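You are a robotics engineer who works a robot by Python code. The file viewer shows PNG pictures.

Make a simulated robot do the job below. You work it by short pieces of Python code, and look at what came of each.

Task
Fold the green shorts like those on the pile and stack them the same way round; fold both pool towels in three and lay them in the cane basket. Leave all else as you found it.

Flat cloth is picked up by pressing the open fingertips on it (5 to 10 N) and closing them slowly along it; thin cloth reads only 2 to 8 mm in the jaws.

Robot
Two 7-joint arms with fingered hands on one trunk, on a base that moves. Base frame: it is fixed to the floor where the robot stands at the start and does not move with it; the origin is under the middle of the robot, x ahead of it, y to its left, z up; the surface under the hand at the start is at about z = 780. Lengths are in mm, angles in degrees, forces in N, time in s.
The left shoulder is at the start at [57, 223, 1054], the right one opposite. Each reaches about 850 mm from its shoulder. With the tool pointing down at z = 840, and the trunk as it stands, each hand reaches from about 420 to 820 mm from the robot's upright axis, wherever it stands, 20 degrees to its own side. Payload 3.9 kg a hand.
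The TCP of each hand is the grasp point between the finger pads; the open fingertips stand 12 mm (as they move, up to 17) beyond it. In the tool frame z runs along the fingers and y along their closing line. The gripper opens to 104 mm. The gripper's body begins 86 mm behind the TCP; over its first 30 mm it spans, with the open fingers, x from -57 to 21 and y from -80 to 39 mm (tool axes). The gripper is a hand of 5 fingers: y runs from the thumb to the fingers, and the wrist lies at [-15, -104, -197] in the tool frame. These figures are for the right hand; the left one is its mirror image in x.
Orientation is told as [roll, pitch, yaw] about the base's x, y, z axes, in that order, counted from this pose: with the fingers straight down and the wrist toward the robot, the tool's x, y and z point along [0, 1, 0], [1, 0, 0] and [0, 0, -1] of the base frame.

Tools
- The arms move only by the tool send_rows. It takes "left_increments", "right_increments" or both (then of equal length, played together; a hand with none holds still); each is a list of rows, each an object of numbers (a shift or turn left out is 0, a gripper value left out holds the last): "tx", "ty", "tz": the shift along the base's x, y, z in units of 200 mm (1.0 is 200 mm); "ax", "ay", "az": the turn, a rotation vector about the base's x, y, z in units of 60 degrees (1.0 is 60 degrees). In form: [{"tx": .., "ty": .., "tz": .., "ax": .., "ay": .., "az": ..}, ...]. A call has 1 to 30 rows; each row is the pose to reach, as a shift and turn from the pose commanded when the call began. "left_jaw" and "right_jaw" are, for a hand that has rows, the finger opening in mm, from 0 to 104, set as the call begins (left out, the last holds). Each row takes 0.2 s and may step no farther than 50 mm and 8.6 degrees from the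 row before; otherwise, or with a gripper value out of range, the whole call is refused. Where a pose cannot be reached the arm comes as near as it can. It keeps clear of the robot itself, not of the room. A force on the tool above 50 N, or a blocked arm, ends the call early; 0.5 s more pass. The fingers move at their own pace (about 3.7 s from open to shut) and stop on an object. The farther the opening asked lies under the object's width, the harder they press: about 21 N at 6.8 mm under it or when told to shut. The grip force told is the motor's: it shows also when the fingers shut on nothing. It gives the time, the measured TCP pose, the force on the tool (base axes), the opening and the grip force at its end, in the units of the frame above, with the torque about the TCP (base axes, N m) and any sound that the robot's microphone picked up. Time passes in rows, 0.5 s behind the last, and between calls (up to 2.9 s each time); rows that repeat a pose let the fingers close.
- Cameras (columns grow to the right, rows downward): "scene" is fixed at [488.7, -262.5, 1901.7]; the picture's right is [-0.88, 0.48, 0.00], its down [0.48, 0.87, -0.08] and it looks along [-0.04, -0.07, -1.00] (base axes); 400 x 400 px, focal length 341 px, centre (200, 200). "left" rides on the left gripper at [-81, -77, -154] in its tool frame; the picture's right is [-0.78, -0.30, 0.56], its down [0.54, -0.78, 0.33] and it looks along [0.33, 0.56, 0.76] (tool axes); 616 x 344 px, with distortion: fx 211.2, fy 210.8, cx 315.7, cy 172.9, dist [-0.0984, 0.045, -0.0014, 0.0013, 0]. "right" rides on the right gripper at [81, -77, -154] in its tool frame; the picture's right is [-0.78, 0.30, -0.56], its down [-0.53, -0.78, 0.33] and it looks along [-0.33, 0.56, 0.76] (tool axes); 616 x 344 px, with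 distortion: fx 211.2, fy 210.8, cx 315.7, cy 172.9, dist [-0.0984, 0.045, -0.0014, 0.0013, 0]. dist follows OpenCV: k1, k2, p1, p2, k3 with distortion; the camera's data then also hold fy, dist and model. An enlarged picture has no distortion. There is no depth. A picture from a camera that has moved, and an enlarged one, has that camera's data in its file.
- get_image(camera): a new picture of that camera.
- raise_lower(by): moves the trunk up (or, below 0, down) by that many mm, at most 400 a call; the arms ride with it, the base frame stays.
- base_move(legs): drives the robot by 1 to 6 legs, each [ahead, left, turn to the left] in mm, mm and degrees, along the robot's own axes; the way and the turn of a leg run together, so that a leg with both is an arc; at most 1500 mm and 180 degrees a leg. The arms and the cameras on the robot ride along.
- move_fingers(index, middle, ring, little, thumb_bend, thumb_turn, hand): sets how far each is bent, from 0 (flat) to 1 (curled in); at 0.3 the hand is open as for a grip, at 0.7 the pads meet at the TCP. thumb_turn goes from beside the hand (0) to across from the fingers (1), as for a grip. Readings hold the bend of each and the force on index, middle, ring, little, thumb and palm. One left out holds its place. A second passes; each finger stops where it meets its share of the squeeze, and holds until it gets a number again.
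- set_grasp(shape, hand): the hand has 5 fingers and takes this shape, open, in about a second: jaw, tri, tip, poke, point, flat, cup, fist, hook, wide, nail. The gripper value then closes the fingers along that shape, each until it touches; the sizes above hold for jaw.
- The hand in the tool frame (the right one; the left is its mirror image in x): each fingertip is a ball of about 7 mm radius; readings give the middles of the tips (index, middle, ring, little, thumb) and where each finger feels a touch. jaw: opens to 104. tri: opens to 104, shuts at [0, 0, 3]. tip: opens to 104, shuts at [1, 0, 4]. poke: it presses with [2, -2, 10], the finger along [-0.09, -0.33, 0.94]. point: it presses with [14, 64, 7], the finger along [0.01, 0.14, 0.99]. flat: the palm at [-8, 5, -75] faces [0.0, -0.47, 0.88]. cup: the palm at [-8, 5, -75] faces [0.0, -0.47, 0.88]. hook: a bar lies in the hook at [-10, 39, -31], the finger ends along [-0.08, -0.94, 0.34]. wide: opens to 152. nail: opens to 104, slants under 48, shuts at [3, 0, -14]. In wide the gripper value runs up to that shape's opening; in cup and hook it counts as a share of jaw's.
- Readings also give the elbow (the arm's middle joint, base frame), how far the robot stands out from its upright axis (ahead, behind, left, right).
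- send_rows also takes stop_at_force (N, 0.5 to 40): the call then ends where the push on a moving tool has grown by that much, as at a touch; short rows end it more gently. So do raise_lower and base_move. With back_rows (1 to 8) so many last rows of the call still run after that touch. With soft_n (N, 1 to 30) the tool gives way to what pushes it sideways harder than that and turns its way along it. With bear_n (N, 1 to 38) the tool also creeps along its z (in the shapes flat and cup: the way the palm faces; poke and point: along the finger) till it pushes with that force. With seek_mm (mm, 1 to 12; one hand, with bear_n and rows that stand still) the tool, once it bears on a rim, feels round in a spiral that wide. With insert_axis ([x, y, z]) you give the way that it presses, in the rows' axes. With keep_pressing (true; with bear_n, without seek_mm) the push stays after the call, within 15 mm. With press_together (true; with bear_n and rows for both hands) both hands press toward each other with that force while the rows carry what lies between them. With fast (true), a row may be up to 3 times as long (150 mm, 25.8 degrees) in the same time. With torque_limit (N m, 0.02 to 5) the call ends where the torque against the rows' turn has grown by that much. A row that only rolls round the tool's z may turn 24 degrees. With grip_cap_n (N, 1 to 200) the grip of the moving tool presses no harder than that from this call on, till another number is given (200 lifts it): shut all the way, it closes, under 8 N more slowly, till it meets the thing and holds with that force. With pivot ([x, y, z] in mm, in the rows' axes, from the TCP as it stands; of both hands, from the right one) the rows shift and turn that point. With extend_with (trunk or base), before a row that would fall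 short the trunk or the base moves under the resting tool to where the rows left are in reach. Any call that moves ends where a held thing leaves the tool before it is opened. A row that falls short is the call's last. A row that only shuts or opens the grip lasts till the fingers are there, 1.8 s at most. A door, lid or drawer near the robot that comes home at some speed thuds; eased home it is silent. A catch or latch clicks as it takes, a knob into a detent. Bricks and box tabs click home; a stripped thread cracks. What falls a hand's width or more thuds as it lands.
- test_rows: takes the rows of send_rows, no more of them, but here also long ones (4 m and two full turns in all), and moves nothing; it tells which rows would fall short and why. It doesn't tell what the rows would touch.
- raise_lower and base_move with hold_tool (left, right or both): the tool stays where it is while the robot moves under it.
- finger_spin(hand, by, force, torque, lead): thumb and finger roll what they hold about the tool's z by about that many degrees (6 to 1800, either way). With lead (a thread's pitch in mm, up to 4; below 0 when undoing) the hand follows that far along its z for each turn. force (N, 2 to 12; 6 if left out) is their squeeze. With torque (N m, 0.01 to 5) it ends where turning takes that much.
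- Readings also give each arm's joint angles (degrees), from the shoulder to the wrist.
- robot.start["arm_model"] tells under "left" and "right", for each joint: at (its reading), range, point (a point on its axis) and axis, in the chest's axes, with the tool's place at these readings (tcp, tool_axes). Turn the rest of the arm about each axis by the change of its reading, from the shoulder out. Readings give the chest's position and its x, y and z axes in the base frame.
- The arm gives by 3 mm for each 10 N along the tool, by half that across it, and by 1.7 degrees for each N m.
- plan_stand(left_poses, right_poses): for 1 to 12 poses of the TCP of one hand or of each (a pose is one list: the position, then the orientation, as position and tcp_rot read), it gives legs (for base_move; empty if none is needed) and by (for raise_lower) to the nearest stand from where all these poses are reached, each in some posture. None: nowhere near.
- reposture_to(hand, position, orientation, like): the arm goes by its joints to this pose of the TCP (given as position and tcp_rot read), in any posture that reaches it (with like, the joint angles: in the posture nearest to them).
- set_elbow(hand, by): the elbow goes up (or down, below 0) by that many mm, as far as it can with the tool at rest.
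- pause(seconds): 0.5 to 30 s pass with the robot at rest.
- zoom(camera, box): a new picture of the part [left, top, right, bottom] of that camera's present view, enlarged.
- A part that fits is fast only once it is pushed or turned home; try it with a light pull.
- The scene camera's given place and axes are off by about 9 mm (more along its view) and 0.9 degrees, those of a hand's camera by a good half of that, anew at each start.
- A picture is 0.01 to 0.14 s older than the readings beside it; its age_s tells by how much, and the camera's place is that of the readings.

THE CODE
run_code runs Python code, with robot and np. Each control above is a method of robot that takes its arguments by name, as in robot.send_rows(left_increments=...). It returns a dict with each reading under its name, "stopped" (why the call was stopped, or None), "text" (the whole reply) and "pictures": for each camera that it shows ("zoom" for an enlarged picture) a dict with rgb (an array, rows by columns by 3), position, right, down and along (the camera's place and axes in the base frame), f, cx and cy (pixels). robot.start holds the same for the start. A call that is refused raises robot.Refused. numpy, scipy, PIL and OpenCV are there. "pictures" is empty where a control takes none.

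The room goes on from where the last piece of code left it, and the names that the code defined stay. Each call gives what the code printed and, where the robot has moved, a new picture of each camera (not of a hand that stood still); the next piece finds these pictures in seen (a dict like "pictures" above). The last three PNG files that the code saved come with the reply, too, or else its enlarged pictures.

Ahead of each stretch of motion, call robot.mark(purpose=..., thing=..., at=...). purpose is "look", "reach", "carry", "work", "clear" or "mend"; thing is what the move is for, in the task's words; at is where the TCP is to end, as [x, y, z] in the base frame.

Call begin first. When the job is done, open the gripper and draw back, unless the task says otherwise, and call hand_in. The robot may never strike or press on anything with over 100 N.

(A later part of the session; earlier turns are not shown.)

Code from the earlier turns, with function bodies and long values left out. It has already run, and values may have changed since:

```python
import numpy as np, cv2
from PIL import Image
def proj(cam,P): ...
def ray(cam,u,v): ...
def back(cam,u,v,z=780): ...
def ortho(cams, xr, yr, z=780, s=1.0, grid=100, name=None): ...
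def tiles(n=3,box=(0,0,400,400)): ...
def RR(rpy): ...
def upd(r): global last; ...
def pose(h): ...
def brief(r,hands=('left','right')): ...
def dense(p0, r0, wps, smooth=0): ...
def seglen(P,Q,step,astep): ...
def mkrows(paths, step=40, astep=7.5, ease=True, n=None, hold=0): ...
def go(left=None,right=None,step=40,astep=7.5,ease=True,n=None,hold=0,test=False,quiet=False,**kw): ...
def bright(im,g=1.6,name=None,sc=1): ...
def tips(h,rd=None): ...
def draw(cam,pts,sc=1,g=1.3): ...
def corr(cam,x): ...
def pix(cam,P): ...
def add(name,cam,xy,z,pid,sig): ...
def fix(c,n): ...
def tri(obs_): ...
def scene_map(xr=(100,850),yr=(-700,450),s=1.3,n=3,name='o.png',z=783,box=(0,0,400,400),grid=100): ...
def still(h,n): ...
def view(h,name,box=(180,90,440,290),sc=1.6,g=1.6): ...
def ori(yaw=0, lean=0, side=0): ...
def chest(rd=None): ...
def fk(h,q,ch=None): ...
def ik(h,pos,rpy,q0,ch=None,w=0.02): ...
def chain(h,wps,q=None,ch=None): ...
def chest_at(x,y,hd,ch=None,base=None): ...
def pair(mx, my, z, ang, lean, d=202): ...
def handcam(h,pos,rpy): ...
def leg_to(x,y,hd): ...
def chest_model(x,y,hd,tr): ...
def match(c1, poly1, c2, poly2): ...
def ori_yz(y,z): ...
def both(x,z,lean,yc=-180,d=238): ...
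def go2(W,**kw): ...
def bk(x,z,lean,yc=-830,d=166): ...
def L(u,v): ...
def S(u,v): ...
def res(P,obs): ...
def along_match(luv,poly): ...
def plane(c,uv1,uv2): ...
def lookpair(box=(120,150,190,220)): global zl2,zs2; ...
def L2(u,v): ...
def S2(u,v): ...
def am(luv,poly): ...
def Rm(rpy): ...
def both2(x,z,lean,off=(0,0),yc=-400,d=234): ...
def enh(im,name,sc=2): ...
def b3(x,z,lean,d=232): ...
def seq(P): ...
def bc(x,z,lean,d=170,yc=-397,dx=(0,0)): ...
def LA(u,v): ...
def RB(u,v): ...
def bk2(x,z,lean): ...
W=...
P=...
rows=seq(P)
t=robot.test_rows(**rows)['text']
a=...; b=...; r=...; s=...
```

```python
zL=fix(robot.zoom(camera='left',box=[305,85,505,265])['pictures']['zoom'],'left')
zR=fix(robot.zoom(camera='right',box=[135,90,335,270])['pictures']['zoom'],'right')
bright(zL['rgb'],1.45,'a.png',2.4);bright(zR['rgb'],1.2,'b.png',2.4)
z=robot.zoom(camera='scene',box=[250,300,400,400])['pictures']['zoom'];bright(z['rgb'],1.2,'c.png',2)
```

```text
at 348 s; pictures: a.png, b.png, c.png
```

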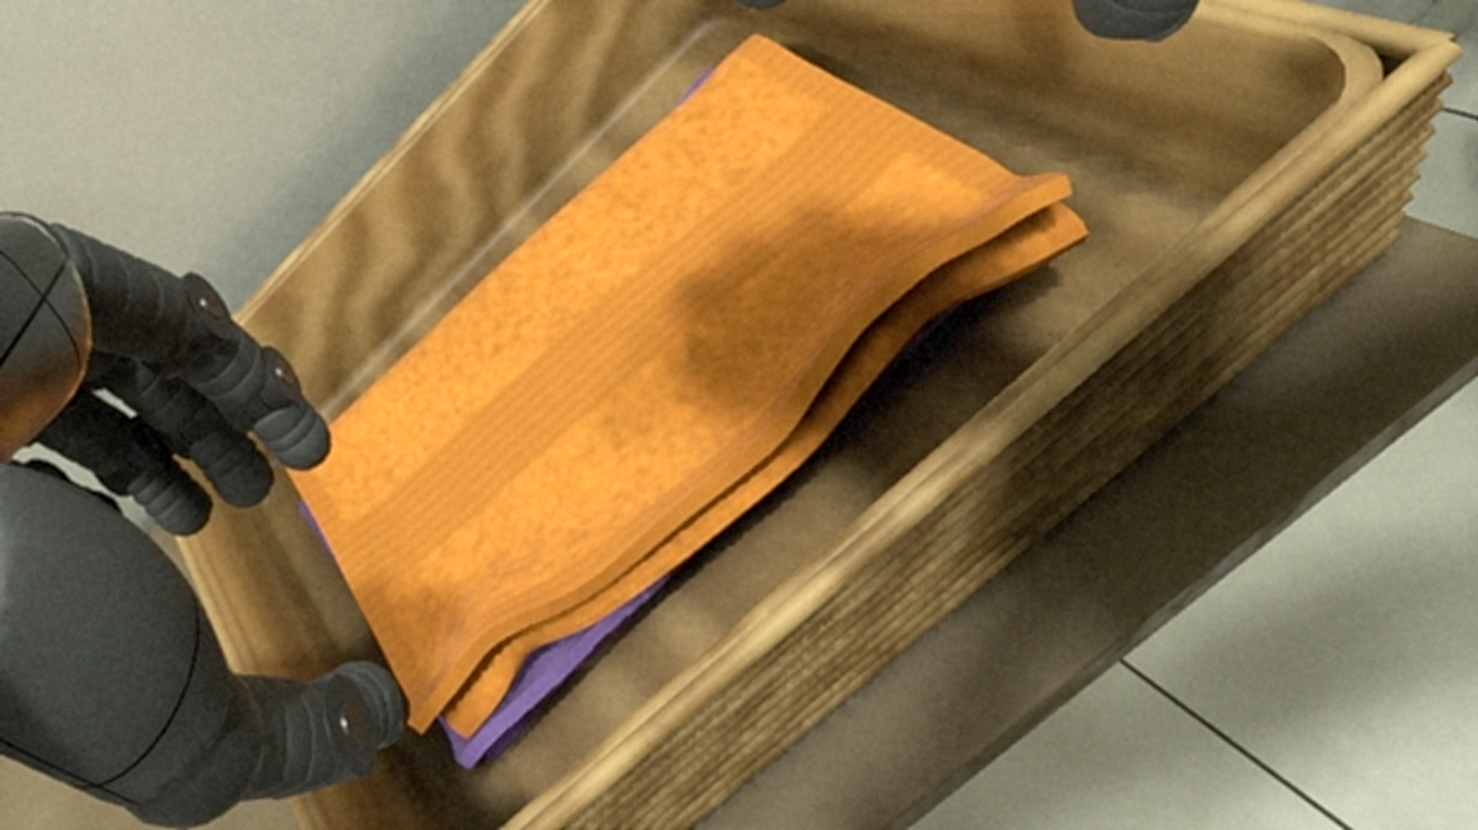

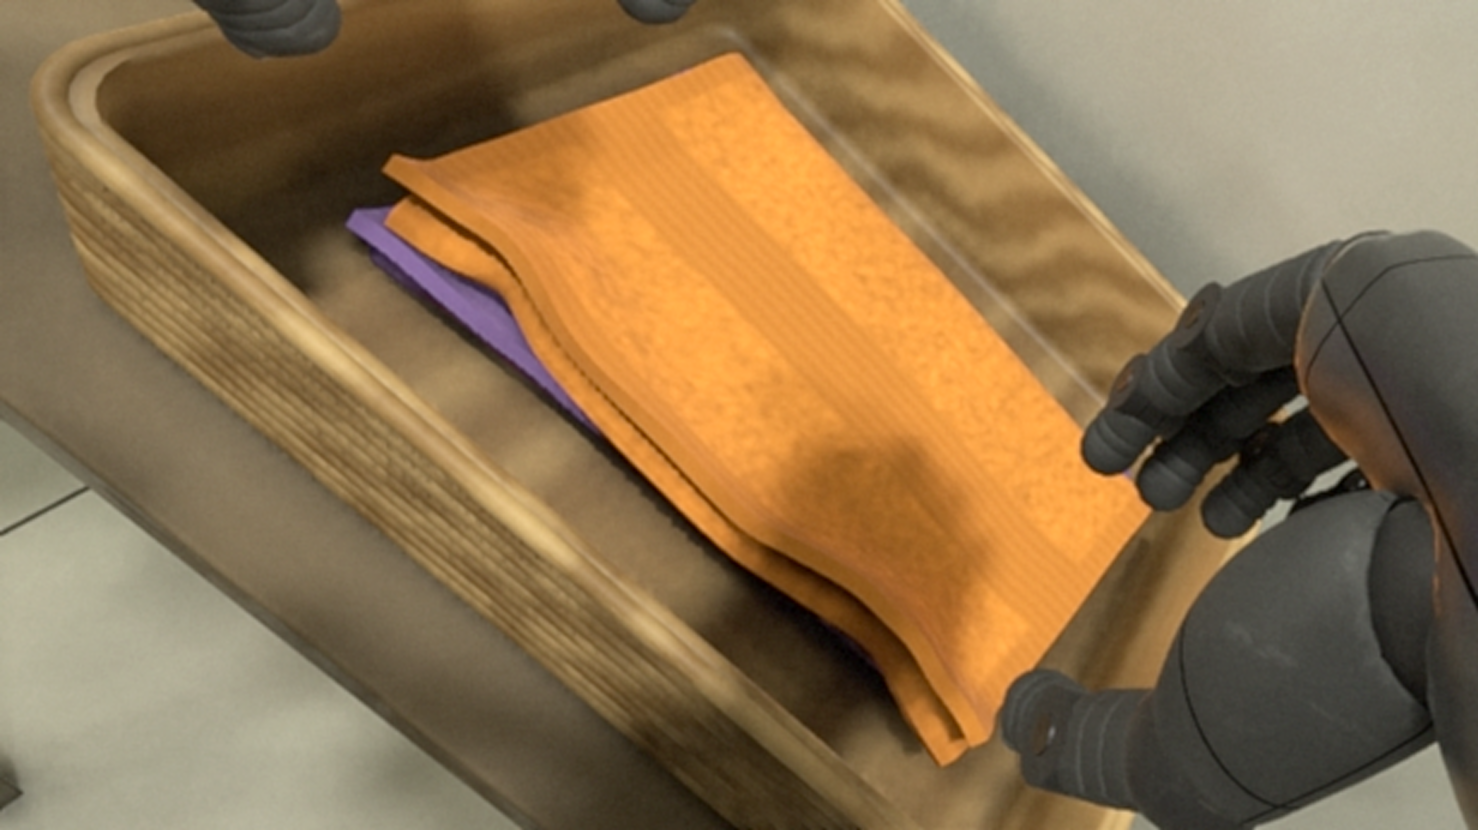

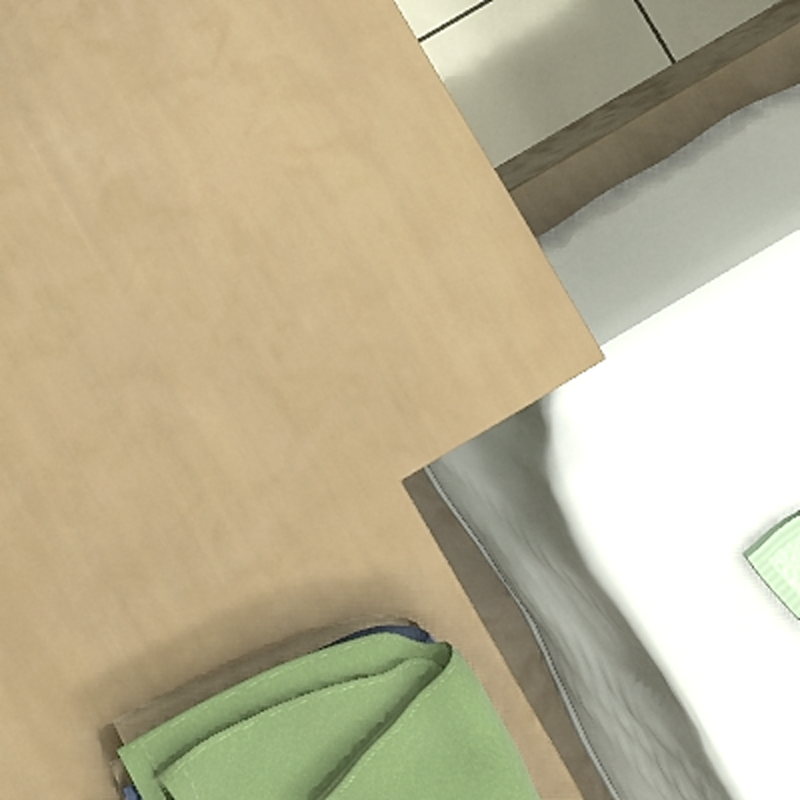

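```python
W=[bk(470,1060,14,yc=-820,d=240)]
r=go2(W,test=True,step=25)
if 'every row' in r['text']:
    robot.mark(purpose='clear',thing='cane basket with the pool towels',at=[470,-820,1060])
    go2(W,step=25,left_jaw=70,right_jaw=70)
    s=fix(robot.zoom(camera='scene',box=[0,20,160,180])['pictures']['zoom'],'scene')
    s0=fix(robot.start['pictures']['scene'],'scene')
    ortho([s],(440,820),(-1060,-600),z=825,s=2,grid=50,name='o.png')
    now=robot.get_image(camera='scene')['pictures']['scene']
    Image.fromarray(np.hstack([bright(robot.start['pictures']['scene']['rgb'],1.1,None,1.8),bright(now['rgb'],1.1,None,1.8)])).save('a.png')
```

```text
every row is in reach
left fingertips at the last pose, as now bent (base frame): [[496.0, -713.0, 1064.0], [501.0, -697.0, 1064.0], [505.0, -681.0, 1068.0], [508.0, -665.0, 1080.0], [442.0, -693.0, 1050.0]]
right fingertips at the last pose, as now bent (base frame): [[496.0, -926.0, 1063.0], [501.0, -943.0, 1063.0], [505.0, -959.0, 1067.0], [508.0, -973.0, 1080.0], [442.0, -947.0, 1050.0]]
t 349.2 stopped: None
  left [469.7, -699.9, 1060.5] [0.2, -14.0, -14.7] F [0.2, 0.5, 0.4] open 70.6 grip 0.0 ff [0.0, 0.1, 0.0, 0.0, 0.0, 0.0] elb [320.0, -387.0, 1073.0]
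  right [469.5, -939.5, 1060.3] [-0.3, -14.0, 15.2] F [0.1, 0.0, 0.6] open 69.7 grip 0.1 ff [0.1, 0.1, 0.0, 0.0, 0.0, 0.0] elb [267.0, -1279.0, 1154.0]
   left joints allow a turn about the tool's z of: [240.0, -90.0] | right joints allow a turn about the tool's z of: [100.0, -230.0]
at 349 s; pictures: scene, right, left, o.png, a.png
```

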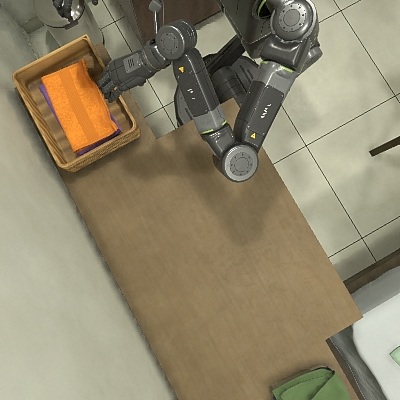

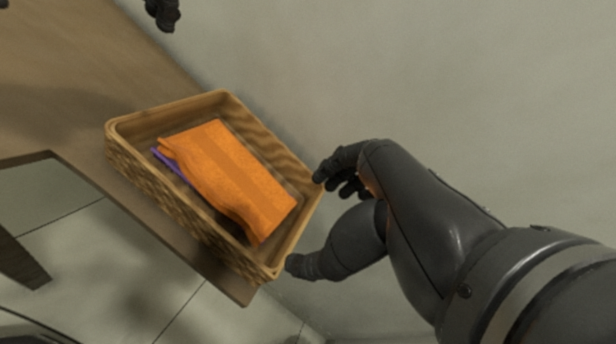

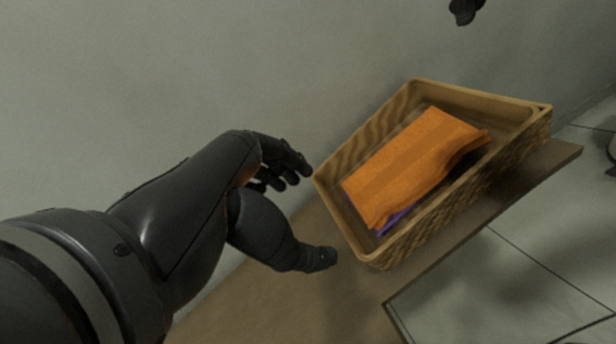

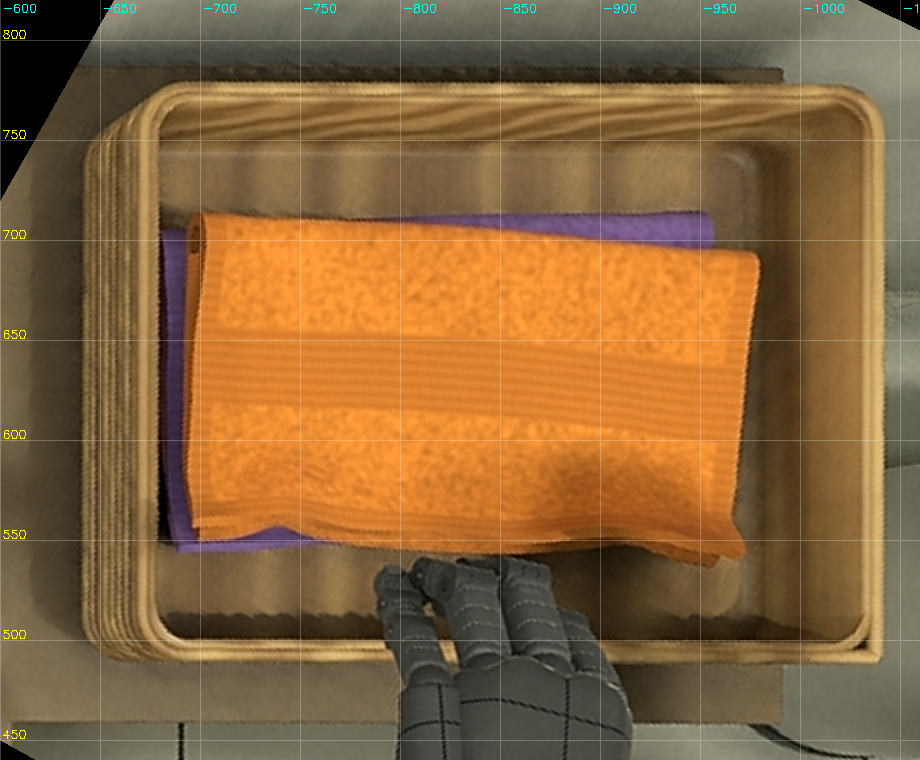

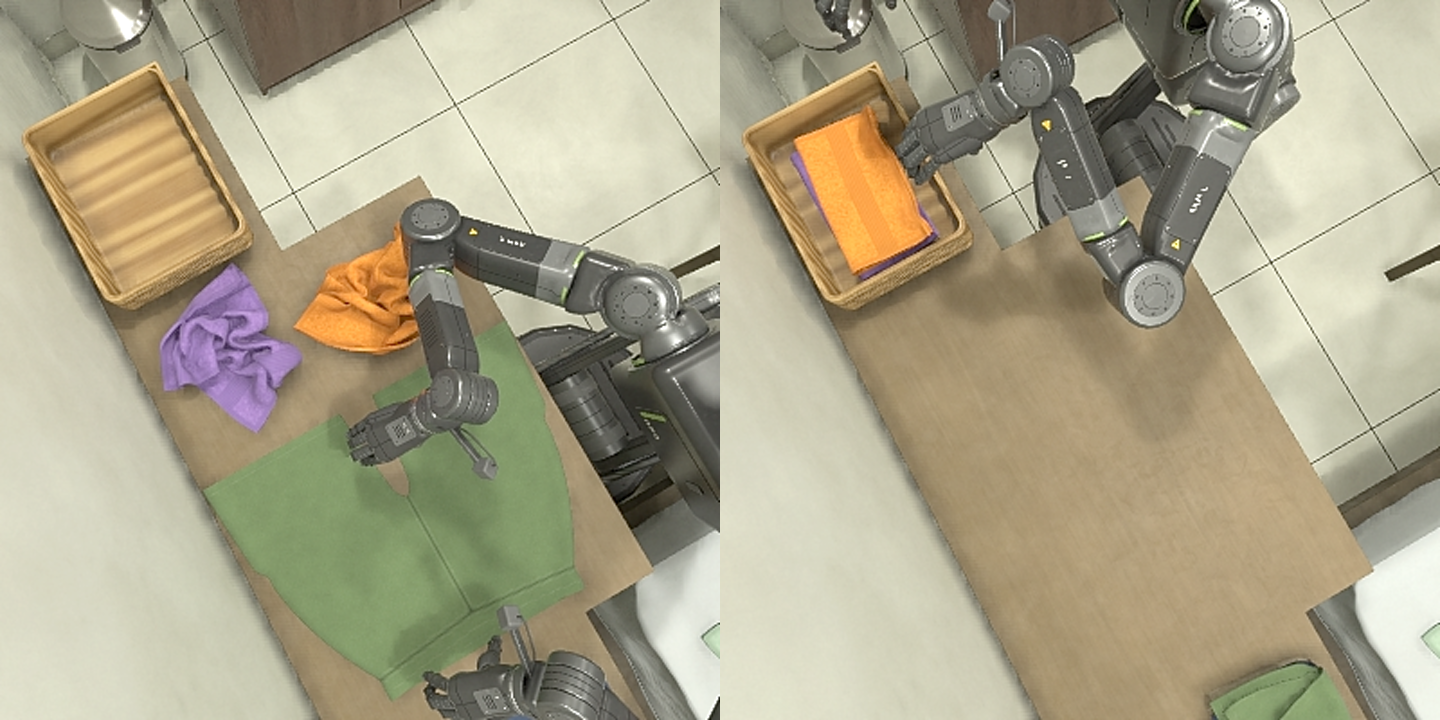

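Request:
hand_in()

```text
Handed in.
```

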